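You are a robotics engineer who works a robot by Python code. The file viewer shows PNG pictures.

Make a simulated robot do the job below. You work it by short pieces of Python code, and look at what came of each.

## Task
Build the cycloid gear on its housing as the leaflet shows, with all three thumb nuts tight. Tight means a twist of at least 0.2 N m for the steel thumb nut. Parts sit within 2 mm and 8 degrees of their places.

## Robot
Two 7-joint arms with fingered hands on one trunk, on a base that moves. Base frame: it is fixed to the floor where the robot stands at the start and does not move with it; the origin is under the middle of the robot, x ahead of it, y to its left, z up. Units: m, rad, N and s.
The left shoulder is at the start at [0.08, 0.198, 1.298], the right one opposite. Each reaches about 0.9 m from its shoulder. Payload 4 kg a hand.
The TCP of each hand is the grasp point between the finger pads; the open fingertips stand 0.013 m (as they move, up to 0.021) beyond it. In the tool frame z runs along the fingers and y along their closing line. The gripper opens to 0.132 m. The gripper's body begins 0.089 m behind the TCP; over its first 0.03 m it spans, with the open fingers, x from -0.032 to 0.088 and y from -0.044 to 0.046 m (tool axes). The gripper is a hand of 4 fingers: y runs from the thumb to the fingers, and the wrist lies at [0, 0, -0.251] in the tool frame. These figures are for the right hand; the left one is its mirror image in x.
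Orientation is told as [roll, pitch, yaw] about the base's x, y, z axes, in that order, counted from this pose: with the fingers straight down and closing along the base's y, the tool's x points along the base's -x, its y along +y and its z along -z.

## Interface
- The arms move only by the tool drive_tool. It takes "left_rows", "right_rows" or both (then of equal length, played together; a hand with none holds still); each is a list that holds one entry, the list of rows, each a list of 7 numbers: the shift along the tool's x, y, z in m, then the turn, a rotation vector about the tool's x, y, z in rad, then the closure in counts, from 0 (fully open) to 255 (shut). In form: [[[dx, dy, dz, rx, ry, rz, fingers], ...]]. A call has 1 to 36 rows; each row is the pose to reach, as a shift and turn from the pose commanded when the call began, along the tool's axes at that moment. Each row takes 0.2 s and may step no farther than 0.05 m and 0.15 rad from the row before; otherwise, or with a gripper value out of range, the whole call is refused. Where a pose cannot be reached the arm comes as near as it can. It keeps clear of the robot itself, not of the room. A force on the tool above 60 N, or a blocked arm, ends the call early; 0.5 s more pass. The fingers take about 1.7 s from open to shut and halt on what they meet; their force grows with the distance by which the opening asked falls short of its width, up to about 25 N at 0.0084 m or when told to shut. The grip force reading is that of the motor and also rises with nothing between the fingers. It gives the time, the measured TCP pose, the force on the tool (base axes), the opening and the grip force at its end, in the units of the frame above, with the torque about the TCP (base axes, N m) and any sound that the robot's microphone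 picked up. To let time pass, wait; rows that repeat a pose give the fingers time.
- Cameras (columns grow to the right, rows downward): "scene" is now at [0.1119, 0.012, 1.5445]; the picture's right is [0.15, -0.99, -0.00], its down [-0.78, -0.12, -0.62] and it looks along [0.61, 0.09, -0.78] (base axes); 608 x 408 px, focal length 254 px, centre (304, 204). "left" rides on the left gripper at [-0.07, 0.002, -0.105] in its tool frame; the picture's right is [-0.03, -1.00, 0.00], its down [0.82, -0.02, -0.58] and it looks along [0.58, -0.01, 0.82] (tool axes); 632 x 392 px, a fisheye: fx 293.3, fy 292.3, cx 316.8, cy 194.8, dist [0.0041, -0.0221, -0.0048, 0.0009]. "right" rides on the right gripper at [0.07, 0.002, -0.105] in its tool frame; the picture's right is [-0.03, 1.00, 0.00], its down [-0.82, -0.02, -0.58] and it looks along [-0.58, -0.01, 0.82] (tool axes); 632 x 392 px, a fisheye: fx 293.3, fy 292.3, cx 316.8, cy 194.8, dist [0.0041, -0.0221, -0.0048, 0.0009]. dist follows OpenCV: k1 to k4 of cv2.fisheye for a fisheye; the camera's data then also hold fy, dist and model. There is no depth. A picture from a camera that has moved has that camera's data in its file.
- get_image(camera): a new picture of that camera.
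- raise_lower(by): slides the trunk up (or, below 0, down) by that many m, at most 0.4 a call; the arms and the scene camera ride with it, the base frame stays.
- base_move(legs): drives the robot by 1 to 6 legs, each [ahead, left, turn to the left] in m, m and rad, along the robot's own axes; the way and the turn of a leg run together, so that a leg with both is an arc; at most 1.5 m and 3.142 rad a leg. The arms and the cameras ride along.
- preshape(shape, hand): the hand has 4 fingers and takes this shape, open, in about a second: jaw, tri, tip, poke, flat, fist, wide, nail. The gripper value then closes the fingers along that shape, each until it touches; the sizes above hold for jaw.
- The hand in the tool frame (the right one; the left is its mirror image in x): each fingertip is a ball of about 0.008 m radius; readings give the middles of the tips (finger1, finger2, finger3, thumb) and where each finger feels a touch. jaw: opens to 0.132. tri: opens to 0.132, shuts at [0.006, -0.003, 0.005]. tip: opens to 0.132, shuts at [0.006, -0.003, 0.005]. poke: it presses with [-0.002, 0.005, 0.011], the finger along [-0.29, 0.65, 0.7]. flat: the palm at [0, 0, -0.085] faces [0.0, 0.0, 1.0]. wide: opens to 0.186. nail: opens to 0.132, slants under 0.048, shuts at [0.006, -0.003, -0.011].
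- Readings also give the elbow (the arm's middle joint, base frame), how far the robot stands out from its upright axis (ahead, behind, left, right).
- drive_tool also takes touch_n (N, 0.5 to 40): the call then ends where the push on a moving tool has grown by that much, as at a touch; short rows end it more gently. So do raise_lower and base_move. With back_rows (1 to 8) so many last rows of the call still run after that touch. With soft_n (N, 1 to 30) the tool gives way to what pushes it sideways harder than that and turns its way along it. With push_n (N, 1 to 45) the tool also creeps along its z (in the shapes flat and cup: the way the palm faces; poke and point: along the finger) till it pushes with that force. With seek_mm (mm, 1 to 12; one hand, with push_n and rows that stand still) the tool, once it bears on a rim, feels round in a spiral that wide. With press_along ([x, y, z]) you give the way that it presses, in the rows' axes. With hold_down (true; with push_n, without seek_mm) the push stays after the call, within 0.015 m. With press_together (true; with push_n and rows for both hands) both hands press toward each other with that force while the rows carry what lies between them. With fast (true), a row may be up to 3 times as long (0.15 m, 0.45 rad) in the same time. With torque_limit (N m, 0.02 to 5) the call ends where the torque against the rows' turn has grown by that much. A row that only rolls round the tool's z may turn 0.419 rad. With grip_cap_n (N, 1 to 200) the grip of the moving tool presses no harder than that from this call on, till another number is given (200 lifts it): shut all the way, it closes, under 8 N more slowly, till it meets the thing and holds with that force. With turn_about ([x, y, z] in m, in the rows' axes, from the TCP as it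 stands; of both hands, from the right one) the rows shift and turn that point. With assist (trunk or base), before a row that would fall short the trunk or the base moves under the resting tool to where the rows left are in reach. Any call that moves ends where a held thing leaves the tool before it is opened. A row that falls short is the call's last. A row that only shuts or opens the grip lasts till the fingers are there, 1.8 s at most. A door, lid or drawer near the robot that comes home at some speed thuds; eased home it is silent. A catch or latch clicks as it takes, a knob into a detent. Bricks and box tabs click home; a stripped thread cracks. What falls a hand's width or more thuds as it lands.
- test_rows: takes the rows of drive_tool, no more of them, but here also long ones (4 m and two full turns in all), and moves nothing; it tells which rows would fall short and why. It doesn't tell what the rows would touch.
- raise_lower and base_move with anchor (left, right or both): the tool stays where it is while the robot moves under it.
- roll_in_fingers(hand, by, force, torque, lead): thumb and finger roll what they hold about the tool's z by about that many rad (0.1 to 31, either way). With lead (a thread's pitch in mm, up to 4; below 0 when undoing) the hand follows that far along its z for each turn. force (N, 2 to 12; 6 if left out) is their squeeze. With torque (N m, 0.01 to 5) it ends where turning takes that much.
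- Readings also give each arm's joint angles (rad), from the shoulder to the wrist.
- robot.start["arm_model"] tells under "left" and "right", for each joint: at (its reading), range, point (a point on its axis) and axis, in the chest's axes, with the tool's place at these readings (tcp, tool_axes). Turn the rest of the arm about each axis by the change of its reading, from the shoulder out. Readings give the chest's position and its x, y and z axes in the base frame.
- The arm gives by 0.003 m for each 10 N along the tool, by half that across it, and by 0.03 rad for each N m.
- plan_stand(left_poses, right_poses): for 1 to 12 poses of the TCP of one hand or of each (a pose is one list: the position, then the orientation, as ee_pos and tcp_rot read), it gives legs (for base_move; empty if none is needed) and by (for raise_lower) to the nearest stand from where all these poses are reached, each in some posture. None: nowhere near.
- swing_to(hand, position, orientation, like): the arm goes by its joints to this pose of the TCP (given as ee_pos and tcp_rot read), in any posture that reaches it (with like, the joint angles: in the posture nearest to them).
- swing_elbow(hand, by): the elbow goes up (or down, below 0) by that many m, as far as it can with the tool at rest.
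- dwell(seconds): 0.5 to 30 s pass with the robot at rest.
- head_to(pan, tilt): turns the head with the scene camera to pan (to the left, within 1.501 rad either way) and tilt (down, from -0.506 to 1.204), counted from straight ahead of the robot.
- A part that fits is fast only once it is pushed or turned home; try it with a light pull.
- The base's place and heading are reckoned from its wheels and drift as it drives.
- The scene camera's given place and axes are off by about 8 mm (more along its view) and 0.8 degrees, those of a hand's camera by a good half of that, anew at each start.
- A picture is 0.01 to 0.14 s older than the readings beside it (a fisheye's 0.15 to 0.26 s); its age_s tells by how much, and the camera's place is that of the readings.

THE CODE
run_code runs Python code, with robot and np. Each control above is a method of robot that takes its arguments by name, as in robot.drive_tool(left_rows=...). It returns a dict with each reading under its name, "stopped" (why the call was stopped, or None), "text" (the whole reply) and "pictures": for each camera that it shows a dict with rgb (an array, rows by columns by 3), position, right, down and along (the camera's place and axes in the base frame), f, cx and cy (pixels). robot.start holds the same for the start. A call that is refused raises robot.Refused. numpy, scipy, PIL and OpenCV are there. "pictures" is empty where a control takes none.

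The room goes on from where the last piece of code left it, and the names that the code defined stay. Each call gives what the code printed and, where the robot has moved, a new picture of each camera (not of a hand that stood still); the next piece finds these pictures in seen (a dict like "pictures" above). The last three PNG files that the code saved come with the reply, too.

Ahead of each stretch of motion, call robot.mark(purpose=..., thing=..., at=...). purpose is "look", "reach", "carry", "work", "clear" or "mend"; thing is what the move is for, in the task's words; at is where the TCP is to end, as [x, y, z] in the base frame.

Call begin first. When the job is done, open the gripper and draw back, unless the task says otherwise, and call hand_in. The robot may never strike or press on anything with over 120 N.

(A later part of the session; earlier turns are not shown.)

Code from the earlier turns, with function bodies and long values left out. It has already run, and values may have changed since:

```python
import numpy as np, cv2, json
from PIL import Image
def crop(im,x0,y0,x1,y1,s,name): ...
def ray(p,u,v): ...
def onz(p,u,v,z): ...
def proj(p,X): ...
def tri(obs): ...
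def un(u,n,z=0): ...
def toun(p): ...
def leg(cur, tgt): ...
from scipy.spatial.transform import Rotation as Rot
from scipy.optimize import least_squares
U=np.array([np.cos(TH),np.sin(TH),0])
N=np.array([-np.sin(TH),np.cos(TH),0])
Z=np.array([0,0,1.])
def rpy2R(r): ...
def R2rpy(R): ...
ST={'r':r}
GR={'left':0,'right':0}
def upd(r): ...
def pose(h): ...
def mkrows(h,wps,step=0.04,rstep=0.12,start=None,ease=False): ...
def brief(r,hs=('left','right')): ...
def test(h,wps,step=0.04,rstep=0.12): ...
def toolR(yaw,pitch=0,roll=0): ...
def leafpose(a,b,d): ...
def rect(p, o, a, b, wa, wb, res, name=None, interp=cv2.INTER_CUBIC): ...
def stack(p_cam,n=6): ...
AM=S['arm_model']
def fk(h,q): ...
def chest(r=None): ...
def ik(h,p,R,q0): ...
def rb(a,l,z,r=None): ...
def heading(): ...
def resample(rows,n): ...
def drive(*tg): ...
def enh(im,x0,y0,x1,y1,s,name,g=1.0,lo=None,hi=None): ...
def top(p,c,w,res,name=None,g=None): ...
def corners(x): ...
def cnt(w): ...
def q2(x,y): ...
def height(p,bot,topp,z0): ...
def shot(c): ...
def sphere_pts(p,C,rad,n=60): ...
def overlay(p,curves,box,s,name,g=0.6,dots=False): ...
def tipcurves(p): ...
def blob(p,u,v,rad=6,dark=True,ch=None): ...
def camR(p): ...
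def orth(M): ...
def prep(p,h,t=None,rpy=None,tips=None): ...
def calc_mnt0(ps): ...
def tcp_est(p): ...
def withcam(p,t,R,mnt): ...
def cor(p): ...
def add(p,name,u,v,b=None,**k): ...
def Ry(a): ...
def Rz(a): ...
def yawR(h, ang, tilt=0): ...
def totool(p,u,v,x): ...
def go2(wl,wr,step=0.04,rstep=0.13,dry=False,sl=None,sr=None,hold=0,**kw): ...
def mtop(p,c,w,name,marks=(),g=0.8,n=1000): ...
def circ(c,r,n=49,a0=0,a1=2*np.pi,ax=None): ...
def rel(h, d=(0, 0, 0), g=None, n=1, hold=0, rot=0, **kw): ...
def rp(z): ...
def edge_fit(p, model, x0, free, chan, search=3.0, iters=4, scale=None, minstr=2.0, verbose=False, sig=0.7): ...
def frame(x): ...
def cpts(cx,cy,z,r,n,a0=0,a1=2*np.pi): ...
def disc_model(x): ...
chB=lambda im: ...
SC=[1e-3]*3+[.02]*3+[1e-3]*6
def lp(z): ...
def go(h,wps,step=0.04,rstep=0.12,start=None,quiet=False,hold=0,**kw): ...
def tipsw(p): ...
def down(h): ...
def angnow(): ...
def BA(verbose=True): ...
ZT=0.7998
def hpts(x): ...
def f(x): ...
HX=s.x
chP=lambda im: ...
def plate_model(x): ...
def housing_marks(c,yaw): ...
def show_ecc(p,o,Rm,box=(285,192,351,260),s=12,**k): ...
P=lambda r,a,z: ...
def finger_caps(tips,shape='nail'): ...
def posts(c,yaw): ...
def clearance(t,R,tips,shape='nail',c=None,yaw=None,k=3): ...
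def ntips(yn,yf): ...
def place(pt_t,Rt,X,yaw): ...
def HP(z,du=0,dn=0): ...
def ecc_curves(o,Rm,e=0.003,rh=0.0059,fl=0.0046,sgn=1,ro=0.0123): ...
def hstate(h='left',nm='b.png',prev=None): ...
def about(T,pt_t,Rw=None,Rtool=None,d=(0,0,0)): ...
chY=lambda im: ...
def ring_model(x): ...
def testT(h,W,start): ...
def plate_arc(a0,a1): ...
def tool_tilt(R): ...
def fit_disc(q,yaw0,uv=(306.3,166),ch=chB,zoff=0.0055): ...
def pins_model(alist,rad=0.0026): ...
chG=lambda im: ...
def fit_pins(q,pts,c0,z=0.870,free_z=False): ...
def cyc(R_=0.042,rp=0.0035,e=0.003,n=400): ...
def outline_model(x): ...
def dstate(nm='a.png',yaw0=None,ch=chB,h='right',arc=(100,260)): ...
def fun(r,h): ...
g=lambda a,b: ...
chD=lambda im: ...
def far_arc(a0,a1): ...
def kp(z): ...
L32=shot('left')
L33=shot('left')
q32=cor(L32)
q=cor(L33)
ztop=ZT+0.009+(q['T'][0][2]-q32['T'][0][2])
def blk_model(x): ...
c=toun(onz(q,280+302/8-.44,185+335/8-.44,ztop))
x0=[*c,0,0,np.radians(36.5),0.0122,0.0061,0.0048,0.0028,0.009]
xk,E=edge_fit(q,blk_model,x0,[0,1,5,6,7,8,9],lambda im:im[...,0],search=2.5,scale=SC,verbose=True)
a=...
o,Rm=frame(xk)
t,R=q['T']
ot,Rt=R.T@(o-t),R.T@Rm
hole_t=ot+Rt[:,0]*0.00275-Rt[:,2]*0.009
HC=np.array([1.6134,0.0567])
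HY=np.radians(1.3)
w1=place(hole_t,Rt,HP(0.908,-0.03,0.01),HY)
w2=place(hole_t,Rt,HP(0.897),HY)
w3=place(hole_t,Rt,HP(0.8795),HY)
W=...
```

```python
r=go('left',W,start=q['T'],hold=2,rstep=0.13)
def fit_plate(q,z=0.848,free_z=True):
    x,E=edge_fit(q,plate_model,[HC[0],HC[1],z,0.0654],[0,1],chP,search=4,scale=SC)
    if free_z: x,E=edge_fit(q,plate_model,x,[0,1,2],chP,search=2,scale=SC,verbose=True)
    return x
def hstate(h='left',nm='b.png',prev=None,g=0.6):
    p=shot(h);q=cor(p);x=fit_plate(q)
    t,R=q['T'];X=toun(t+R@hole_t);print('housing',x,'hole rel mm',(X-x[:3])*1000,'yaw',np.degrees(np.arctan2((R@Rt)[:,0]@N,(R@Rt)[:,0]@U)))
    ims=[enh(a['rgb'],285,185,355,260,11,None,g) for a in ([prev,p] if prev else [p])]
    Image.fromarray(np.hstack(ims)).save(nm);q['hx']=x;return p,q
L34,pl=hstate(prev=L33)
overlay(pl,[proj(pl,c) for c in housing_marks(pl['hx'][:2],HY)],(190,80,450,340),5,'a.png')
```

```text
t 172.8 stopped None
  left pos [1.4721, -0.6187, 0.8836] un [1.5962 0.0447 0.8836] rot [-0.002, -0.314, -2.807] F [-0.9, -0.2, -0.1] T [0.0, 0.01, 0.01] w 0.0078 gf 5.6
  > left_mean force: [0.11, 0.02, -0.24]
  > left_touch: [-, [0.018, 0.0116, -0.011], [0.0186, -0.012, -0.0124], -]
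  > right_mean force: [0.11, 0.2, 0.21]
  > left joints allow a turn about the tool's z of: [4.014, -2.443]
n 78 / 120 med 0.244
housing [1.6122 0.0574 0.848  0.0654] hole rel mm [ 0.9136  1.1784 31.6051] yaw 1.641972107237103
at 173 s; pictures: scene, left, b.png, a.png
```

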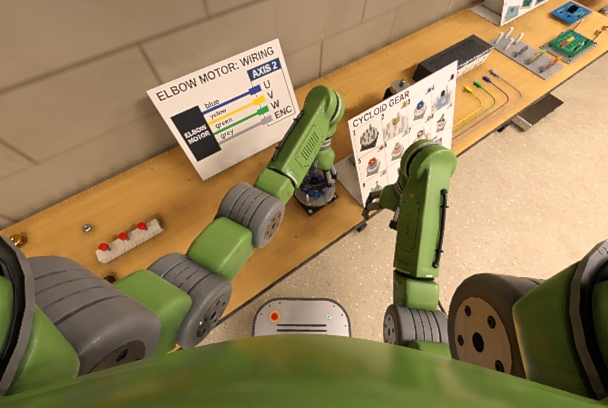

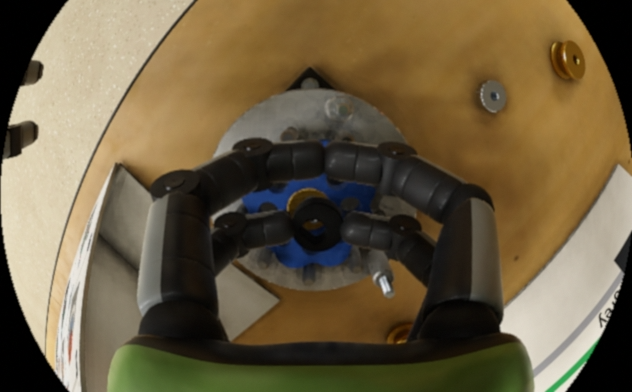

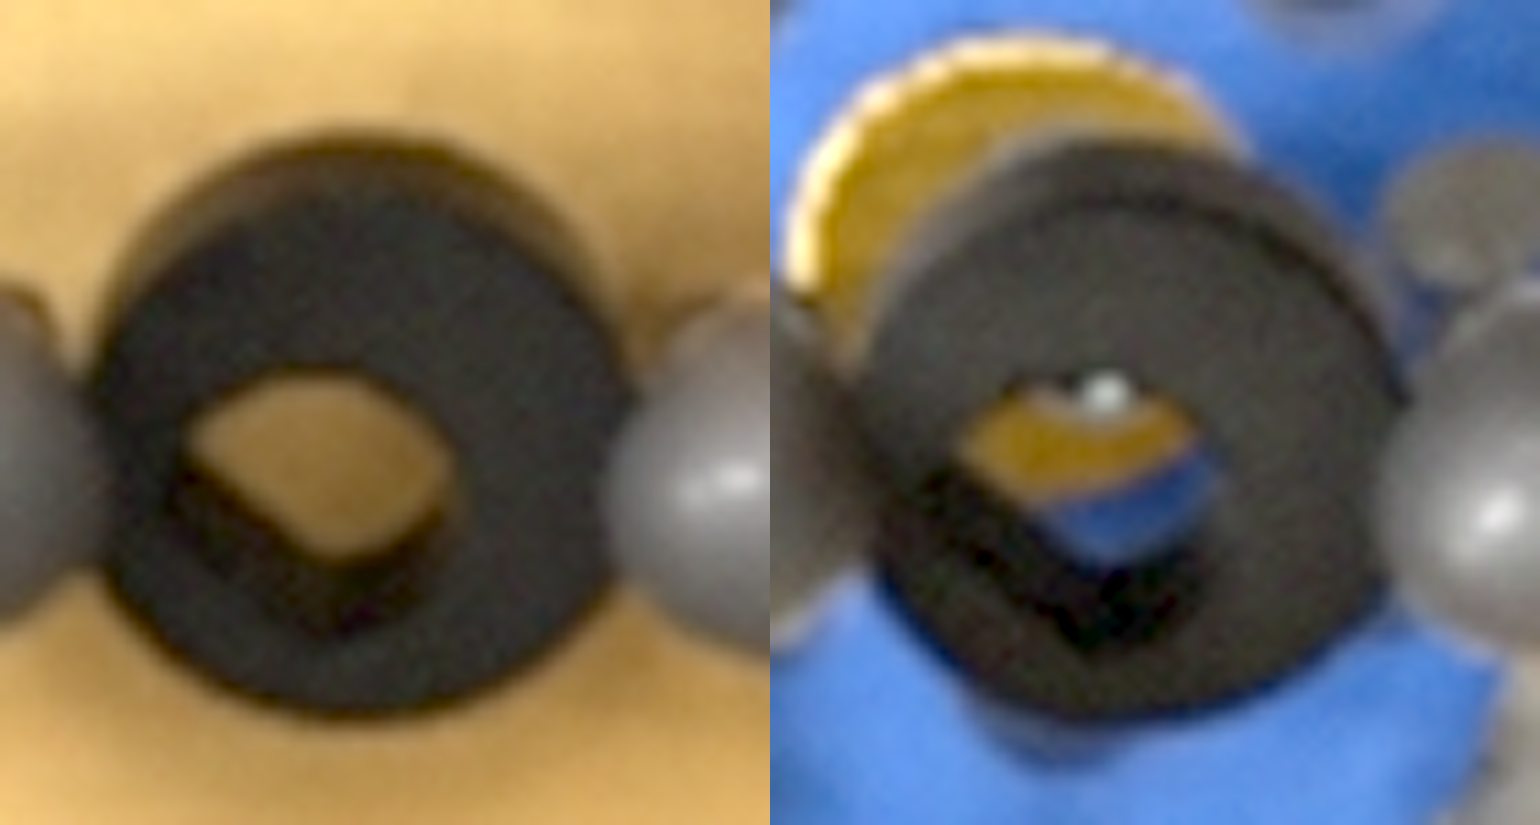

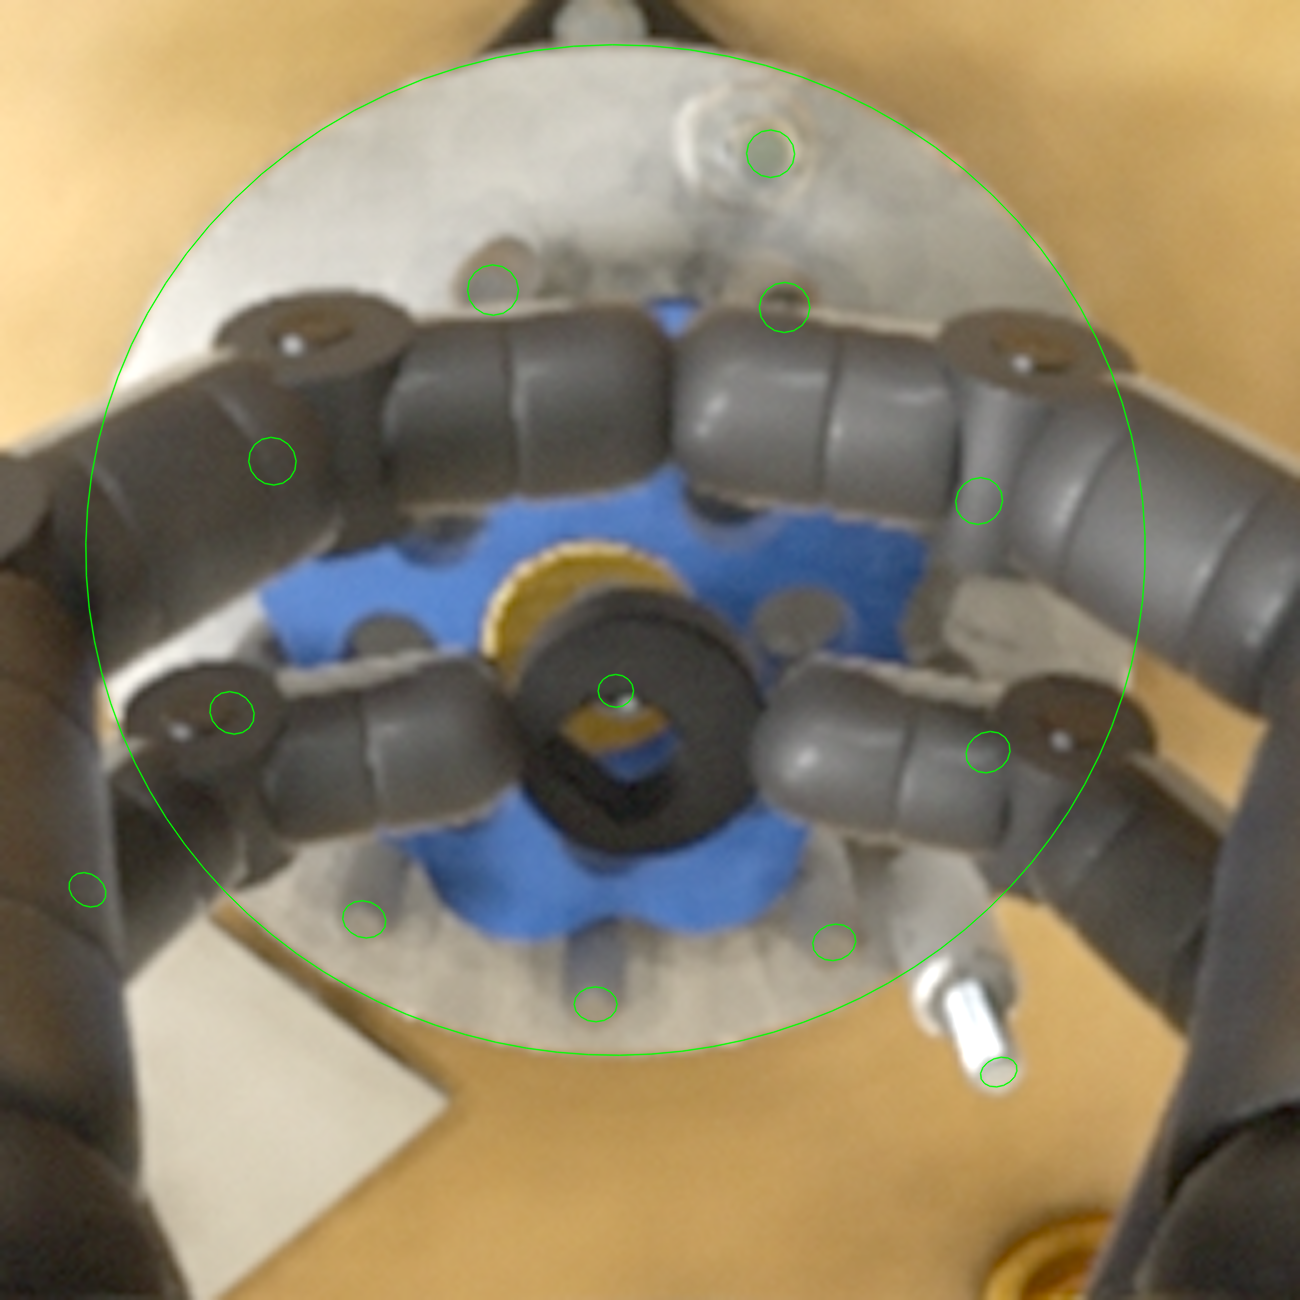

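```python
hx=pl['hx']
for z in (0.857,0.858,0.859):
    xe,E=edge_fit(pl,far_arc(200,320),[hx[0]+0.0028,hx[1],z,0.0126],[0,1],chY,scale=SC);print(z,(xe[:2]-hx[:2])*1000)
HC=hx[:2].copy()
w1=place(hole_t,Rt,HP(0.877),HY);w2=place(hole_t,Rt,HP(0.8705),HY)
r=go('left',[w1+(None,0.003),w2+(None,0.002)],start=pl['T'],hold=2,touch_n=3)
L35,pl=hstate(prev=L34)
```

```text
0.857 [ 3.2068 -0.4767]
0.858 [ 2.9497 -0.6316]
0.859 [ 2.7077 -0.7862]
t 177.2 stopped None
  left pos [1.47, -0.6196, 0.872] un [1.5947 0.043  0.872 ] rot [0.004, -0.315, -2.818] F [0.7, 0.1, -0.9] T [-0.02, 0.01, 0.0] w 0.0078 gf 5.9
  > left_mean force: [-0.07, 0.21, -0.56]
  > left_touch: [-, [0.0185, 0.0123, -0.0109], [0.019, -0.012, -0.0128], -]
  > right_mean force: [0.19, 0.47, 0.38]
  > left joints allow a turn about the tool's z of: [4.014, -2.443]
n 83 / 120 med 0.223
housing [1.6117 0.0575 0.8473 0.0654] hole rel mm [-0.082  -0.6174 21.2256] yaw 1.144342866142603
at 178 s; pictures: scene, left, b.png
```

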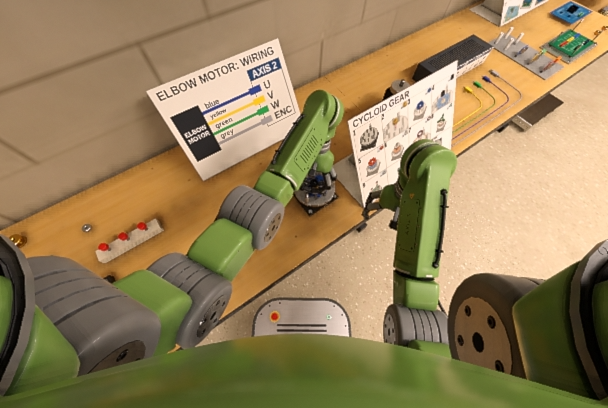

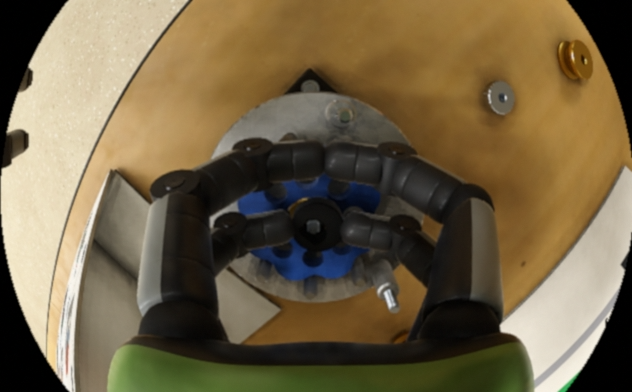

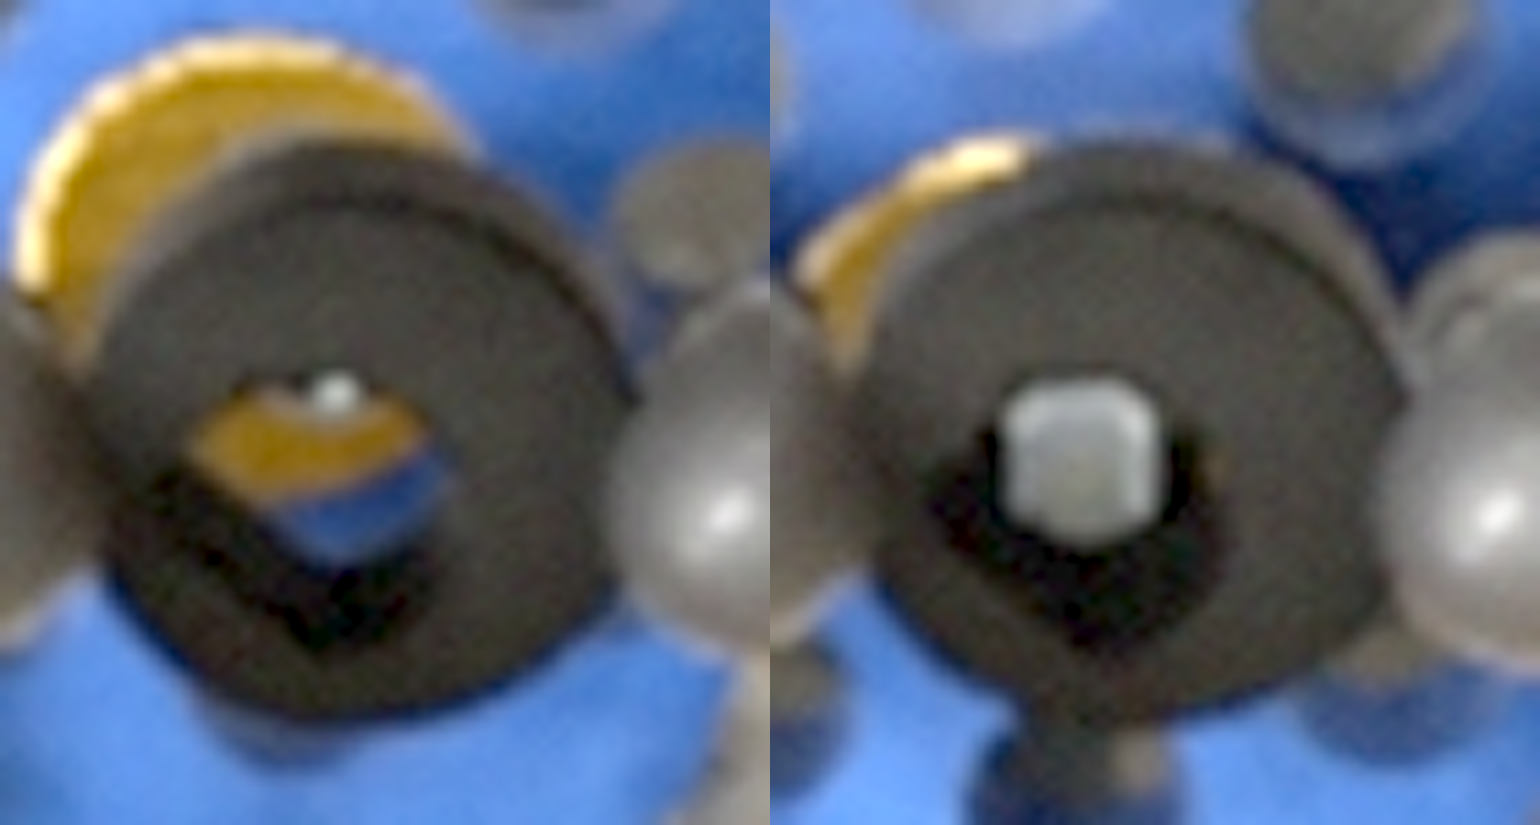

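```python
t,R=pl['T'];hb=t+R@hole_t
X=onz(pl,285+(1085-770)/11-.45,185+487/11-.45,pl['hx'][2]+0.0275);print('pilot-hole',toun(X-hb)*1000)
r=rel('left',(0.0001,0.0005,-0.001),n=1,hold=6,push_n=2.5,press_along=down('left'));fun(r,'left')
L36,pl=hstate(prev=L35)
```

```text
pilot-hole [-0.1577 -0.0454  6.2744]
t 181.5 stopped None
  left pos [1.4707, -0.6187, 0.8692] un [1.5949 0.0441 0.8692] rot [0.009, -0.311, -2.824] F [-1.7, -0.4, 0.8] T [-0.02, -0.09, -0.05] w 0.0078 gf 5.6
  > left_mean force: [-0.8, -0.46, 1.64]
  > left_touch: [-, [0.0176, 0.0117, -0.0117], [0.0197, -0.0126, -0.012], -]
  > right_mean force: [-0.05, 0.04, -0.14]
  > left joints allow a turn about the tool's z of: [4.014, -2.443]
F un [-0.5385 -0.7494  1.64  ] T un [ 0.019  -0.0902 -0.05  ]
n 82 / 120 med 0.133
housing [1.6128 0.0576 0.8482 0.0654] hole rel mm [-0.2453 -0.4748 17.4808] yaw 0.9485205405748969
at 182 s; pictures: scene, left, b.png
```

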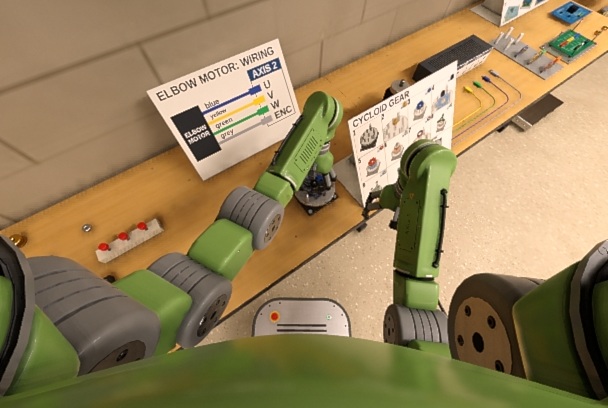

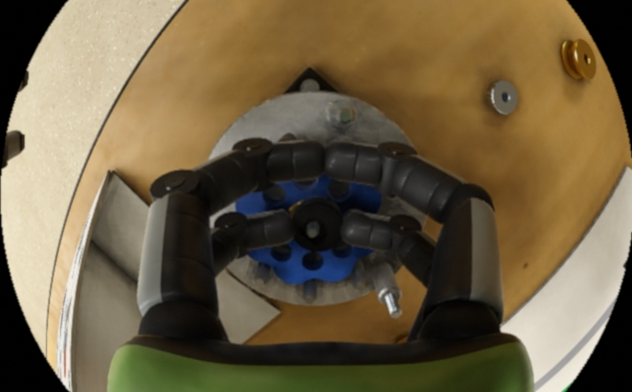

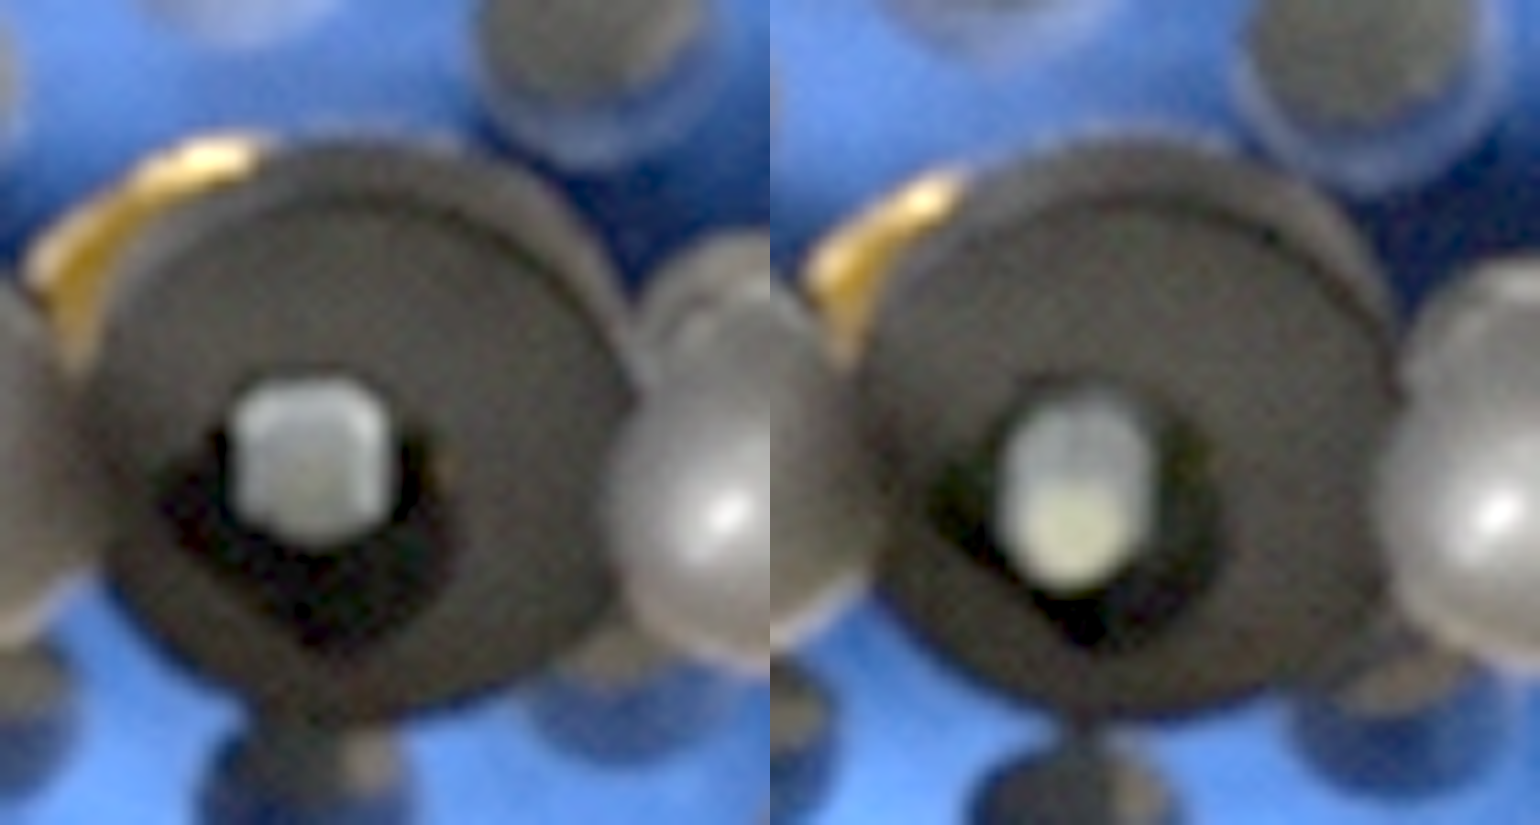

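```python
robot.mark(purpose="clear",thing="black eccentric",at=list(pl['T'][0]+Z*0.03))
r=rel('left',(0,0,0),g=cnt(0.029),n=1,hold=1)
r=rel('left',(-0.004,-0.004,0.032),n=3,hold=1)
L37=shot('left');pl=cor(L37);x=fit_plate(pl);print(x)
for z in (0.866,0.867,0.868):
    xe,E=edge_fit(pl,far_arc(43+180-100,43+180+100),[x[0]-0.0028,x[1],z,0.0123],[0,1,3],lambda im:im[...,2],scale=SC);print(z,(xe[:2]-x[:2])*1000,xe[3])
overlay(pl,[proj(pl,circ(un(x[0]-0.00275,x[1],z),0.0124)) for z in (x[2]+0.0185,x[2]+0.010)],(270,160,360,245),11,'a.png',g=0.6)
enh(L37['rgb'],270,160,360,245,11,'b.png',0.6)
```

```text
t 184.5 stopped None
  left pos [1.4706, -0.6186, 0.8687] un [1.5948 0.0442 0.8687] rot [0.007, -0.314, -2.82] F [-1.0, -1.0, 0.9] T [-0.08, -0.05, -0.02] w 0.0292 gf 0.0
  > left_mean force: [-1.08, 0.05, 1.7]
  > left_touch: [-, [0.024, 0.0442, -0.0125], -, -]
  > right_mean force: [0.02, -0.02, 0.31]
  > left joints allow a turn about the tool's z of: [4.014, -2.443]
t 185.6 stopped None
  left pos [1.465, -0.6197, 0.901] un [1.5902 0.0408 0.901 ] rot [0.008, -0.313, -2.82] F [0.3, -0.8, -0.9] T [-0.03, 0.04, 0.02] w 0.0292 gf 0.0
  > left joints allow a turn about the tool's z of: [3.84, -2.443]
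n 84 / 120 med 0.134
[1.6106 0.0563 0.8512 0.0654]
0.866 [-3.4372 -0.9535] 0.01206486771271506
0.867 [-3.6903 -1.2   ] 0.011992134314451298
0.868 [-3.9278 -1.487 ] 0.011896009475669385
at 186 s; pictures: scene, left, a.png, b.png
```

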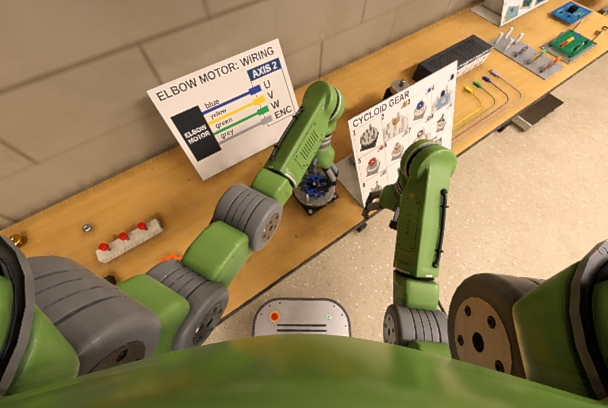

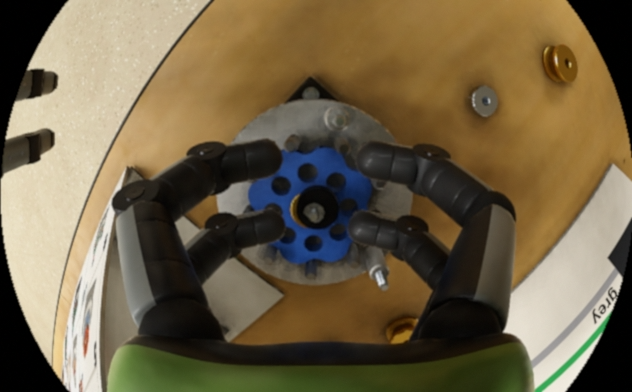

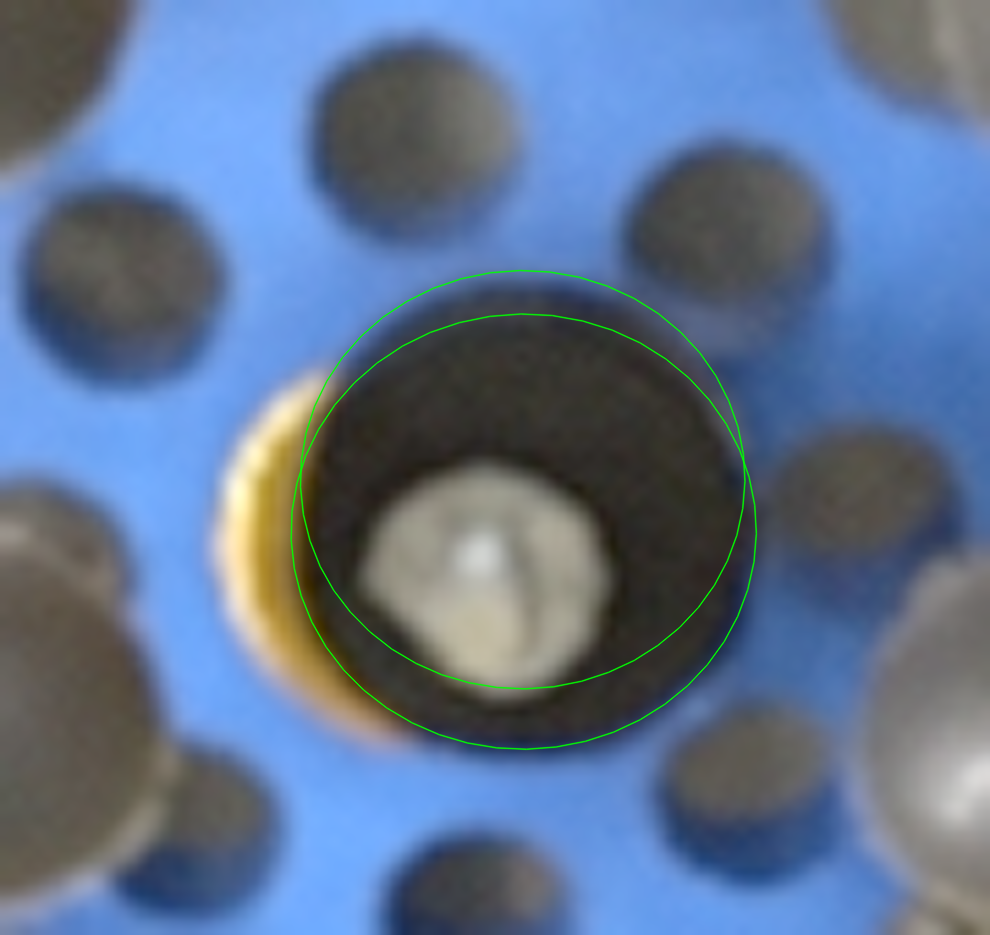

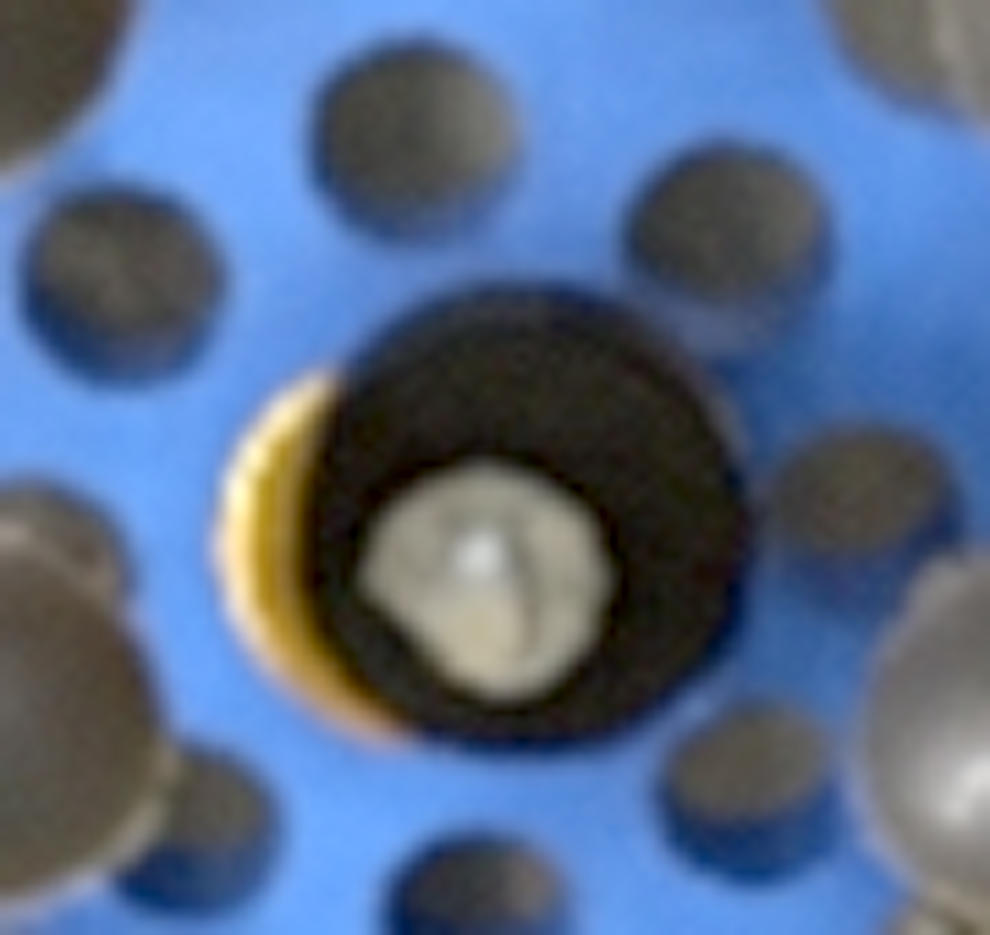

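```python
HC=np.array([1.6122,0.0572]);HX[4]=0.8705
def jtips(y): return [[-0.018,y,0.005],[0.018,y,0.005],[0.018,-y,0.005],[-0.018,-y,0.005]]
def depth(ang,cu,y,h='left',cn=0):
    R=yawR(h,ang+np.degrees(HY))
    for zb in np.arange(0.026,0.005,-0.0005):
        t=HP(0.848+zb+0.0148,cu,cn);c=clearance(t,R,jtips(y),'jaw',k=20)
        c=[(a-(2.5 if b[0]!='p' else 0),b) for a,b in c];c.sort()
        if c[0][0]<0: return round(zb*1000,1),c[0][1],sorted([(round(a-(2.5 if b[0]!='p' else 0),1),b) for a,b in clearance(t,R,jtips(y+0.006),'jaw',k=20)])[:2]
    return 5,None
print('blue check',depth(0,0.00275,0.042,'right'))
for k in range(8):
    ang=k*22.5;y=0.037 if k%2==0 else 0.042
    print(ang,'valleys' if k%2==0 else 'lobes',depth(ang,-0.00275,y))
```

```text
blue check (np.float64(19.0), 'pin120', [(0.6, 'off90'), (2.0, 'stud90')])
0.0 valleys (np.float64(22.5), 'pin120', [(1.4, 'pin280'), (1.5, 'pin80')])
22.5 lobes (np.float64(26.0), 'stud90', [(-7.6, 'stud90'), (-4.6, 'off90')])
45.0 valleys (np.float64(26.0), 'stud330', [(-4.8, 'stud330'), (-0.1, 'off330')])
67.5 lobes (np.float64(22.5), 'pin0', [(-0.8, 'stud330'), (-0.2, 'off330')])
90.0 valleys (np.float64(26.0), 'stud210', [(-3.5, 'stud210'), (-3.2, 'off210')])
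112.5 lobes (np.float64(26.0), 'stud210', [(-3.6, 'stud210'), (-3.0, 'off210')])
135.0 valleys (np.float64(26.0), 'stud210', [(-5.9, 'stud210'), (-2.6, 'off210')])
157.5 lobes (np.float64(26.0), 'stud90', [(-11.4, 'stud90'), (-4.6, 'off90')])
at 186 s; pictures: none, as the robot has not moved
```

```python
O0=un(1.128,0.083,ZT+0.009);RO=yawR('left',97.4)
W=[(un(1.50,0.05,0.915),yawR('left',52,12),cnt(0.05)),(un(1.25,0.07,0.89),yawR('left',85,2),cnt(0.11)),(np.r_[O0[:2],ZT+0.05],RO,0)]
testT('left',W,pl['T'])
w=place(np.array([0,0,0.0148]),np.array([[0,1,0],[1,0,0],[0,0,-1.]]),HP(0.87),0)
W2=W+[(un(1.3,0.08,0.91),yawR('left',55),None),(un(1.5,0.06,0.915),yawR('left',20),None),(HP(0.915),yawR('left',1.3),None),(HP(0.88),yawR('left',1.3),None)]
testT('left',W2,pl['T'])
robot.mark(purpose="reach",thing="orange disc",at=list(O0))
r=go('left',W,start=pl['T'],rstep=0.13,grip_cap_n=15)
r=upd(robot.preshape(shape='jaw',hand='left'));GR['left']=0
L38=shot('left');pl=cor(L38)
chO=lambda im:im[...,0]-1.2*im[...,1]
```

```text
14 left hand would fall short: row 9, 10, 11, 12, 13, 14 (row 9: the arm would meet the robot's body; short by 0.021 m and 0.052 rad; another posture of the arm reaches the last pose; with assist the robot looks for a place from which the rows are in reach)
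30 left hand would fall short: row 9, 10, 11, 12, 13, 14, 15, 16, 17, 18, 19, 20 (row 9: the arm would meet the robot's body; short by 0.021 m and 0.052 rad; another posture of the arm reaches the last pose; with assist the robot looks for a place from which the rows are in reach)
t 188.5 stopped None
  left pos [1.2171, -0.4808, 0.8948] un [1.307  0.0649 0.8948] rot [-0.011, -0.074, -2.215] F [0.7, -0.5, 0.6] T [0.01, 0.01, 0.0] w 0.0976 gf 0.0
  > left hand out of reach, approached as far as the arm can: row 9 (row 9: the arm would meet the robot's body; short by 0.021 m and 0.052 rad)
  > left joints allow a turn about the tool's z of: [0.873, -2.443]
at 189 s; pictures: scene, left
```

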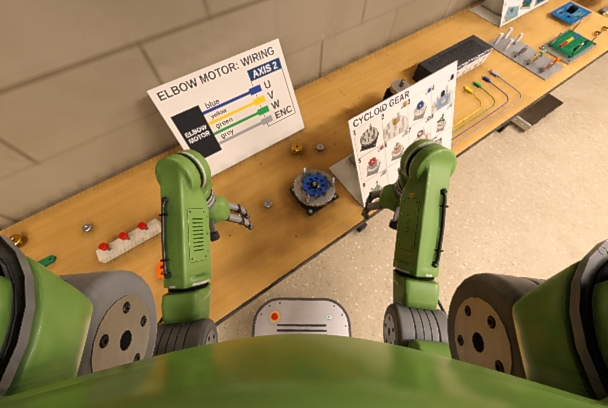

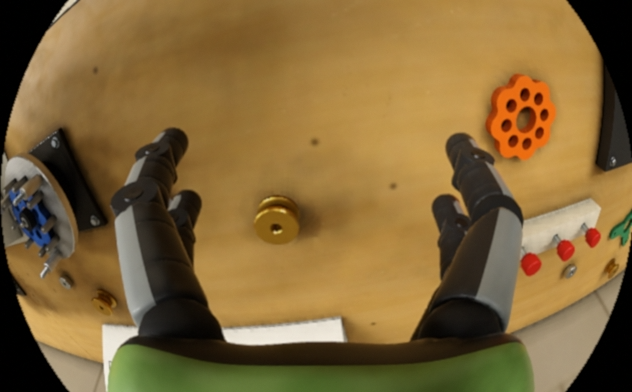

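```python
def ok(h,W,start=None,show=True):
    rows=mkrows(h,W,0.04,0.13,start);tx=robot.test_rows(**{h+'_rows':[rows]})['text'].split('\n')[0]
    if show: print(len(rows),tx)
    return 'every row' in tx
print(ST['r']['left_joint angles'],ST['r']['left_elbow'],ST['r']['chest position'])
O0=onz(pl,526,119,ZT+0.009);print(toun(O0))
for a in (97.4,142.4,52.4):
  for zm in (0.86,0.845):
    print(a,zm,end=' ');ok('left',[(un(1.25,0.12,zm+0.005),yawR('left',(a+80)/2),0),(np.r_[O0[:2],zm],yawR('left',a),0),(np.r_[O0[:2],ZT+0.014],yawR('left',a),0)])
q=robot.plan_stand(left_poses=[list(np.r_[O0[:2],ZT+0.06])+list(R2rpy(RO)),list(np.r_[O0[:2],ZT+0.014])+list(R2rpy(RO)),list(HP(0.915))+list(R2rpy(yawR('left',1.3))),list(HP(0.88))+list(R2rpy(yawR('left',1.3)))]);print(q['text'])
```

```text
[0.101, -0.836, 1.269, 1.506, 2.004, 2.698, 0.703] [0.9934, -0.6471, 1.0699] [1.0467, -0.8453, 1.3206]
[1.1245 0.0832 0.8088]
97.4 0.86 9 left hand would fall short: row 1, 2, 3, 4, 5, 6, 7, 8, 9 (row 1: the arm would meet the robot's body; short by 0.024 m and 0.07 rad; another posture of the arm reaches the last pose; with assist the robot looks for a place from which the rows are in reach)
97.4 0.845 8 left hand would fall short: row 1, 2, 3, 4, 5, 6, 7, 8 (row 1: the arm would meet the robot's body; short by 0.026 m and 0.07 rad; another posture of the arm reaches the last pose; with assist the robot looks for a place from which the rows are in reach)
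142.4 0.86 12 left hand would fall short: row 1, 2, 3, 4, 5, 6, 7, 8, 9, 10, 11, 12 (row 1: the arm would meet the robot's body; short by 0.013 m and 0.087 rad; another posture of the arm reaches the last pose; with assist the robot looks for a place from which the rows are in reach)
142.4 0.845 11 left hand would fall short: row 1, 2, 3, 4, 5, 6, 7, 8, 9, 10, 11 (row 1: the arm would meet the robot's body; short by 0.013 m and 0.087 rad; another posture of the arm reaches the last pose; with assist the robot looks for a place from which the rows are in reach)
52.4 0.86 9 left hand would fall short: row 1, 2, 3, 4, 5, 6, 7, 8, 9 (row 1: the arm would meet the robot's body; short by 0.023 m and 0.052 rad; another posture of the arm reaches the last pose; with assist the robot looks for a place from which the rows are in reach)
52.4 0.845 8 left hand would fall short: row 1, 2, 3, 4, 5, 6, 7, 8 (row 1: the arm would meet the robot's body; short by 0.025 m and 0.052 rad; another posture of the arm reaches the last pose; with assist the robot looks for a place from which the rows are in reach)
legs: []
by: 0.0
at 189 s; pictures: scene
```

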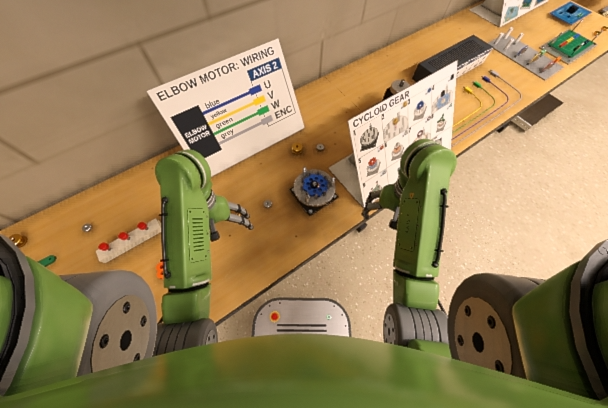

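```python
for mid in ((1.29,0.15,0.87),(1.30,0.18,0.86)):
    print(mid,end=' ');ok('left',[(un(*mid),yawR('left',85),0),(un(1.15,0.15,0.85),yawR('left',95),0),(np.r_[O0[:2],0.835],RO,0),(np.r_[O0[:2],ZT+0.014],RO,0)])
c,Cx=chest()
def iks(h,X,R,j2):
    rg=np.array(AM[h]['range']);p=Cx.T@(X-c);Rl=Cx.T@R
    def f(q):
        pp,RR,_=fk(h,q);return np.r_[pp-p,0.2*Rot.from_matrix(RR@Rl.T).as_rotvec(),0.05*(q[1]-j2)]
    s=least_squares(f,[0.8,j2,0.8,1.7,2.1,2.5,0.5],bounds=(rg[:,0]+.02,rg[:,1]-.02));return s.x,np.linalg.norm(s.fun[:6]),[toun(c+Cx@a) for a in fk(h,s.x)[2][2:6]]
for z in (0.86,0.814):
    for j2 in (-0.7,-0.5,-0.3,-0.1):
        q,e,pts=iks('left',np.r_[O0[:2],z],RO,j2);print(z,q.round(2),round(e,4),np.round(pts,2).tolist())
```

```text
(1.29, 0.15, 0.87) 10 every row is in reach
(1.3, 0.18, 0.86) 11 every row is in reach
0.86 [ 0.83 -0.7   0.86  1.79  2.12  2.54  0.45] 0.0 [[1.21, -0.27, 1.19], [1.19, -0.21, 1.03], [1.17, -0.1, 1.03], [1.12, 0.08, 1.11]]
0.86 [ 0.83 -0.5   0.54  1.99  1.93  2.77  0.26] 0.0 [[1.2, -0.24, 1.17], [1.19, -0.2, 1.01], [1.17, -0.1, 1.02], [1.12, 0.08, 1.11]]
0.86 [ 0.83 -0.37  0.3   2.14  1.86  2.84  0.19] 0.0038 [[1.2, -0.22, 1.16], [1.19, -0.2, 0.99], [1.17, -0.1, 1.01], [1.13, 0.08, 1.11]]
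0.86 [ 0.83 -0.05 -0.36  2.5   1.86  2.84  0.19] 0.0094 [[1.19, -0.17, 1.15], [1.19, -0.2, 0.98], [1.17, -0.1, 1.0], [1.13, 0.07, 1.11]]
0.814 [ 0.83 -0.7   0.81  1.7   2.32  2.27  0.64] 0.0 [[1.21, -0.27, 1.19], [1.2, -0.21, 1.03], [1.17, -0.11, 1.02], [1.12, 0.08, 1.07]]
0.814 [ 0.83 -0.5   0.47  1.92  2.22  2.42  0.54] 0.0 [[1.2, -0.24, 1.17], [1.19, -0.21, 1.0], [1.17, -0.11, 1.0], [1.12, 0.08, 1.07]]
0.814 [ 0.83 -0.3   0.11  2.13  2.14  2.53  0.46] 0.0 [[1.19, -0.21, 1.16], [1.19, -0.21, 0.99], [1.17, -0.1, 0.99], [1.12, 0.08, 1.07]]
0.814 [ 0.83 -0.1  -0.28  2.33  2.11  2.56  0.43] 0.0 [[1.19, -0.18, 1.15], [1.19, -0.2, 0.98], [1.17, -0.1, 0.99], [1.12, 0.08, 1.07]]
at 189 s; pictures: scene
```

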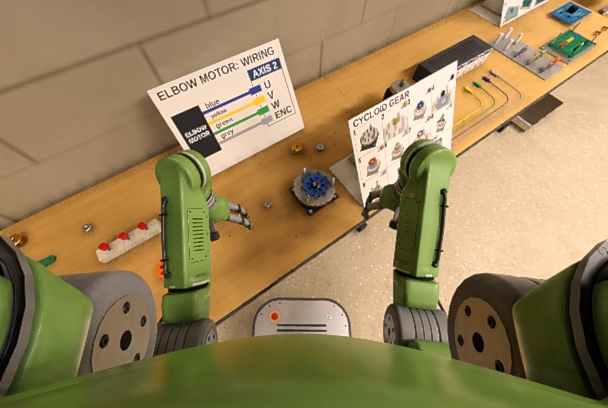

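```python
W=[(un(1.28,0.15,0.87),yawR('left',85),cnt(0.11)),(un(1.16,0.135,0.85),yawR('left',95),cnt(0.09)),(np.r_[O0[:2],0.832],RO,cnt(0.086))]
Wb=[(np.r_[O0[:2],0.814],RO,None),(np.r_[O0[:2],0.835],RO,None),(un(1.17,0.135,0.86),yawR('left',90),None),(un(1.30,0.15,0.88),yawR('left',65),None),(un(1.50,0.09,0.912),yawR('left',25),None),(HP(0.914),yawR('left',1.3),None),(HP(0.88),yawR('left',1.3),None)]
if ok('left',W+Wb):
    r=go('left',W,rstep=0.13,hold=2)
    L39=shot('left');pl=cor(L39)
    xo_,E=edge_fit(pl,disc_model,[*toun(O0),0,0,np.radians(7.4),0.0235,0.006,0.0126],[0,1,5],chO,search=6,scale=SC,verbose=True)
    xo_,E=edge_fit(pl,disc_model,xo_,[0,1,2,5,7,8],chO,search=2,scale=SC,verbose=True);print(xo_*1000,np.degrees(xo_[5]),toun(pl['T'][0]))
    overlay(pl,[E],(220,60,420,240),5,'a.png',dots=True,g=0.9)
```

```text
28 every row is in reach
t 190.7 stopped stopped in row 3 (right hand): the arm was blocked; the commanded pose is now the measured one
  left pos [1.2221, -0.4582, 0.8893] un [1.3022 0.0876 0.8893] rot [-0.008, -0.058, -2.188] F [-0.3, -0.1, 0.6] T [0.0, 0.0, 0.04] w 0.1155 gf 3.1
  > left joints allow a turn about the tool's z of: [0.175, -2.443]
  > the left upper arm leant on something, up to 83 N
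  > hardest press of base, trunk or arm so far: 73 N
  > stops so far: 1
  > stopped in row 3 (right hand): the arm was blocked; the commanded pose is now the measured one
n 116 / 168 med 0.376
n 163 / 168 med 0.241
[1125.5129   83.5807  808.7138    0.        0.      138.4572   23.5
    4.9392   11.4323] 7.933014443132018 [1.3016 0.0864 0.8891]
at 191 s; hardest press of base, trunk or arm so far: 73 N; pictures: scene, left, a.png
```

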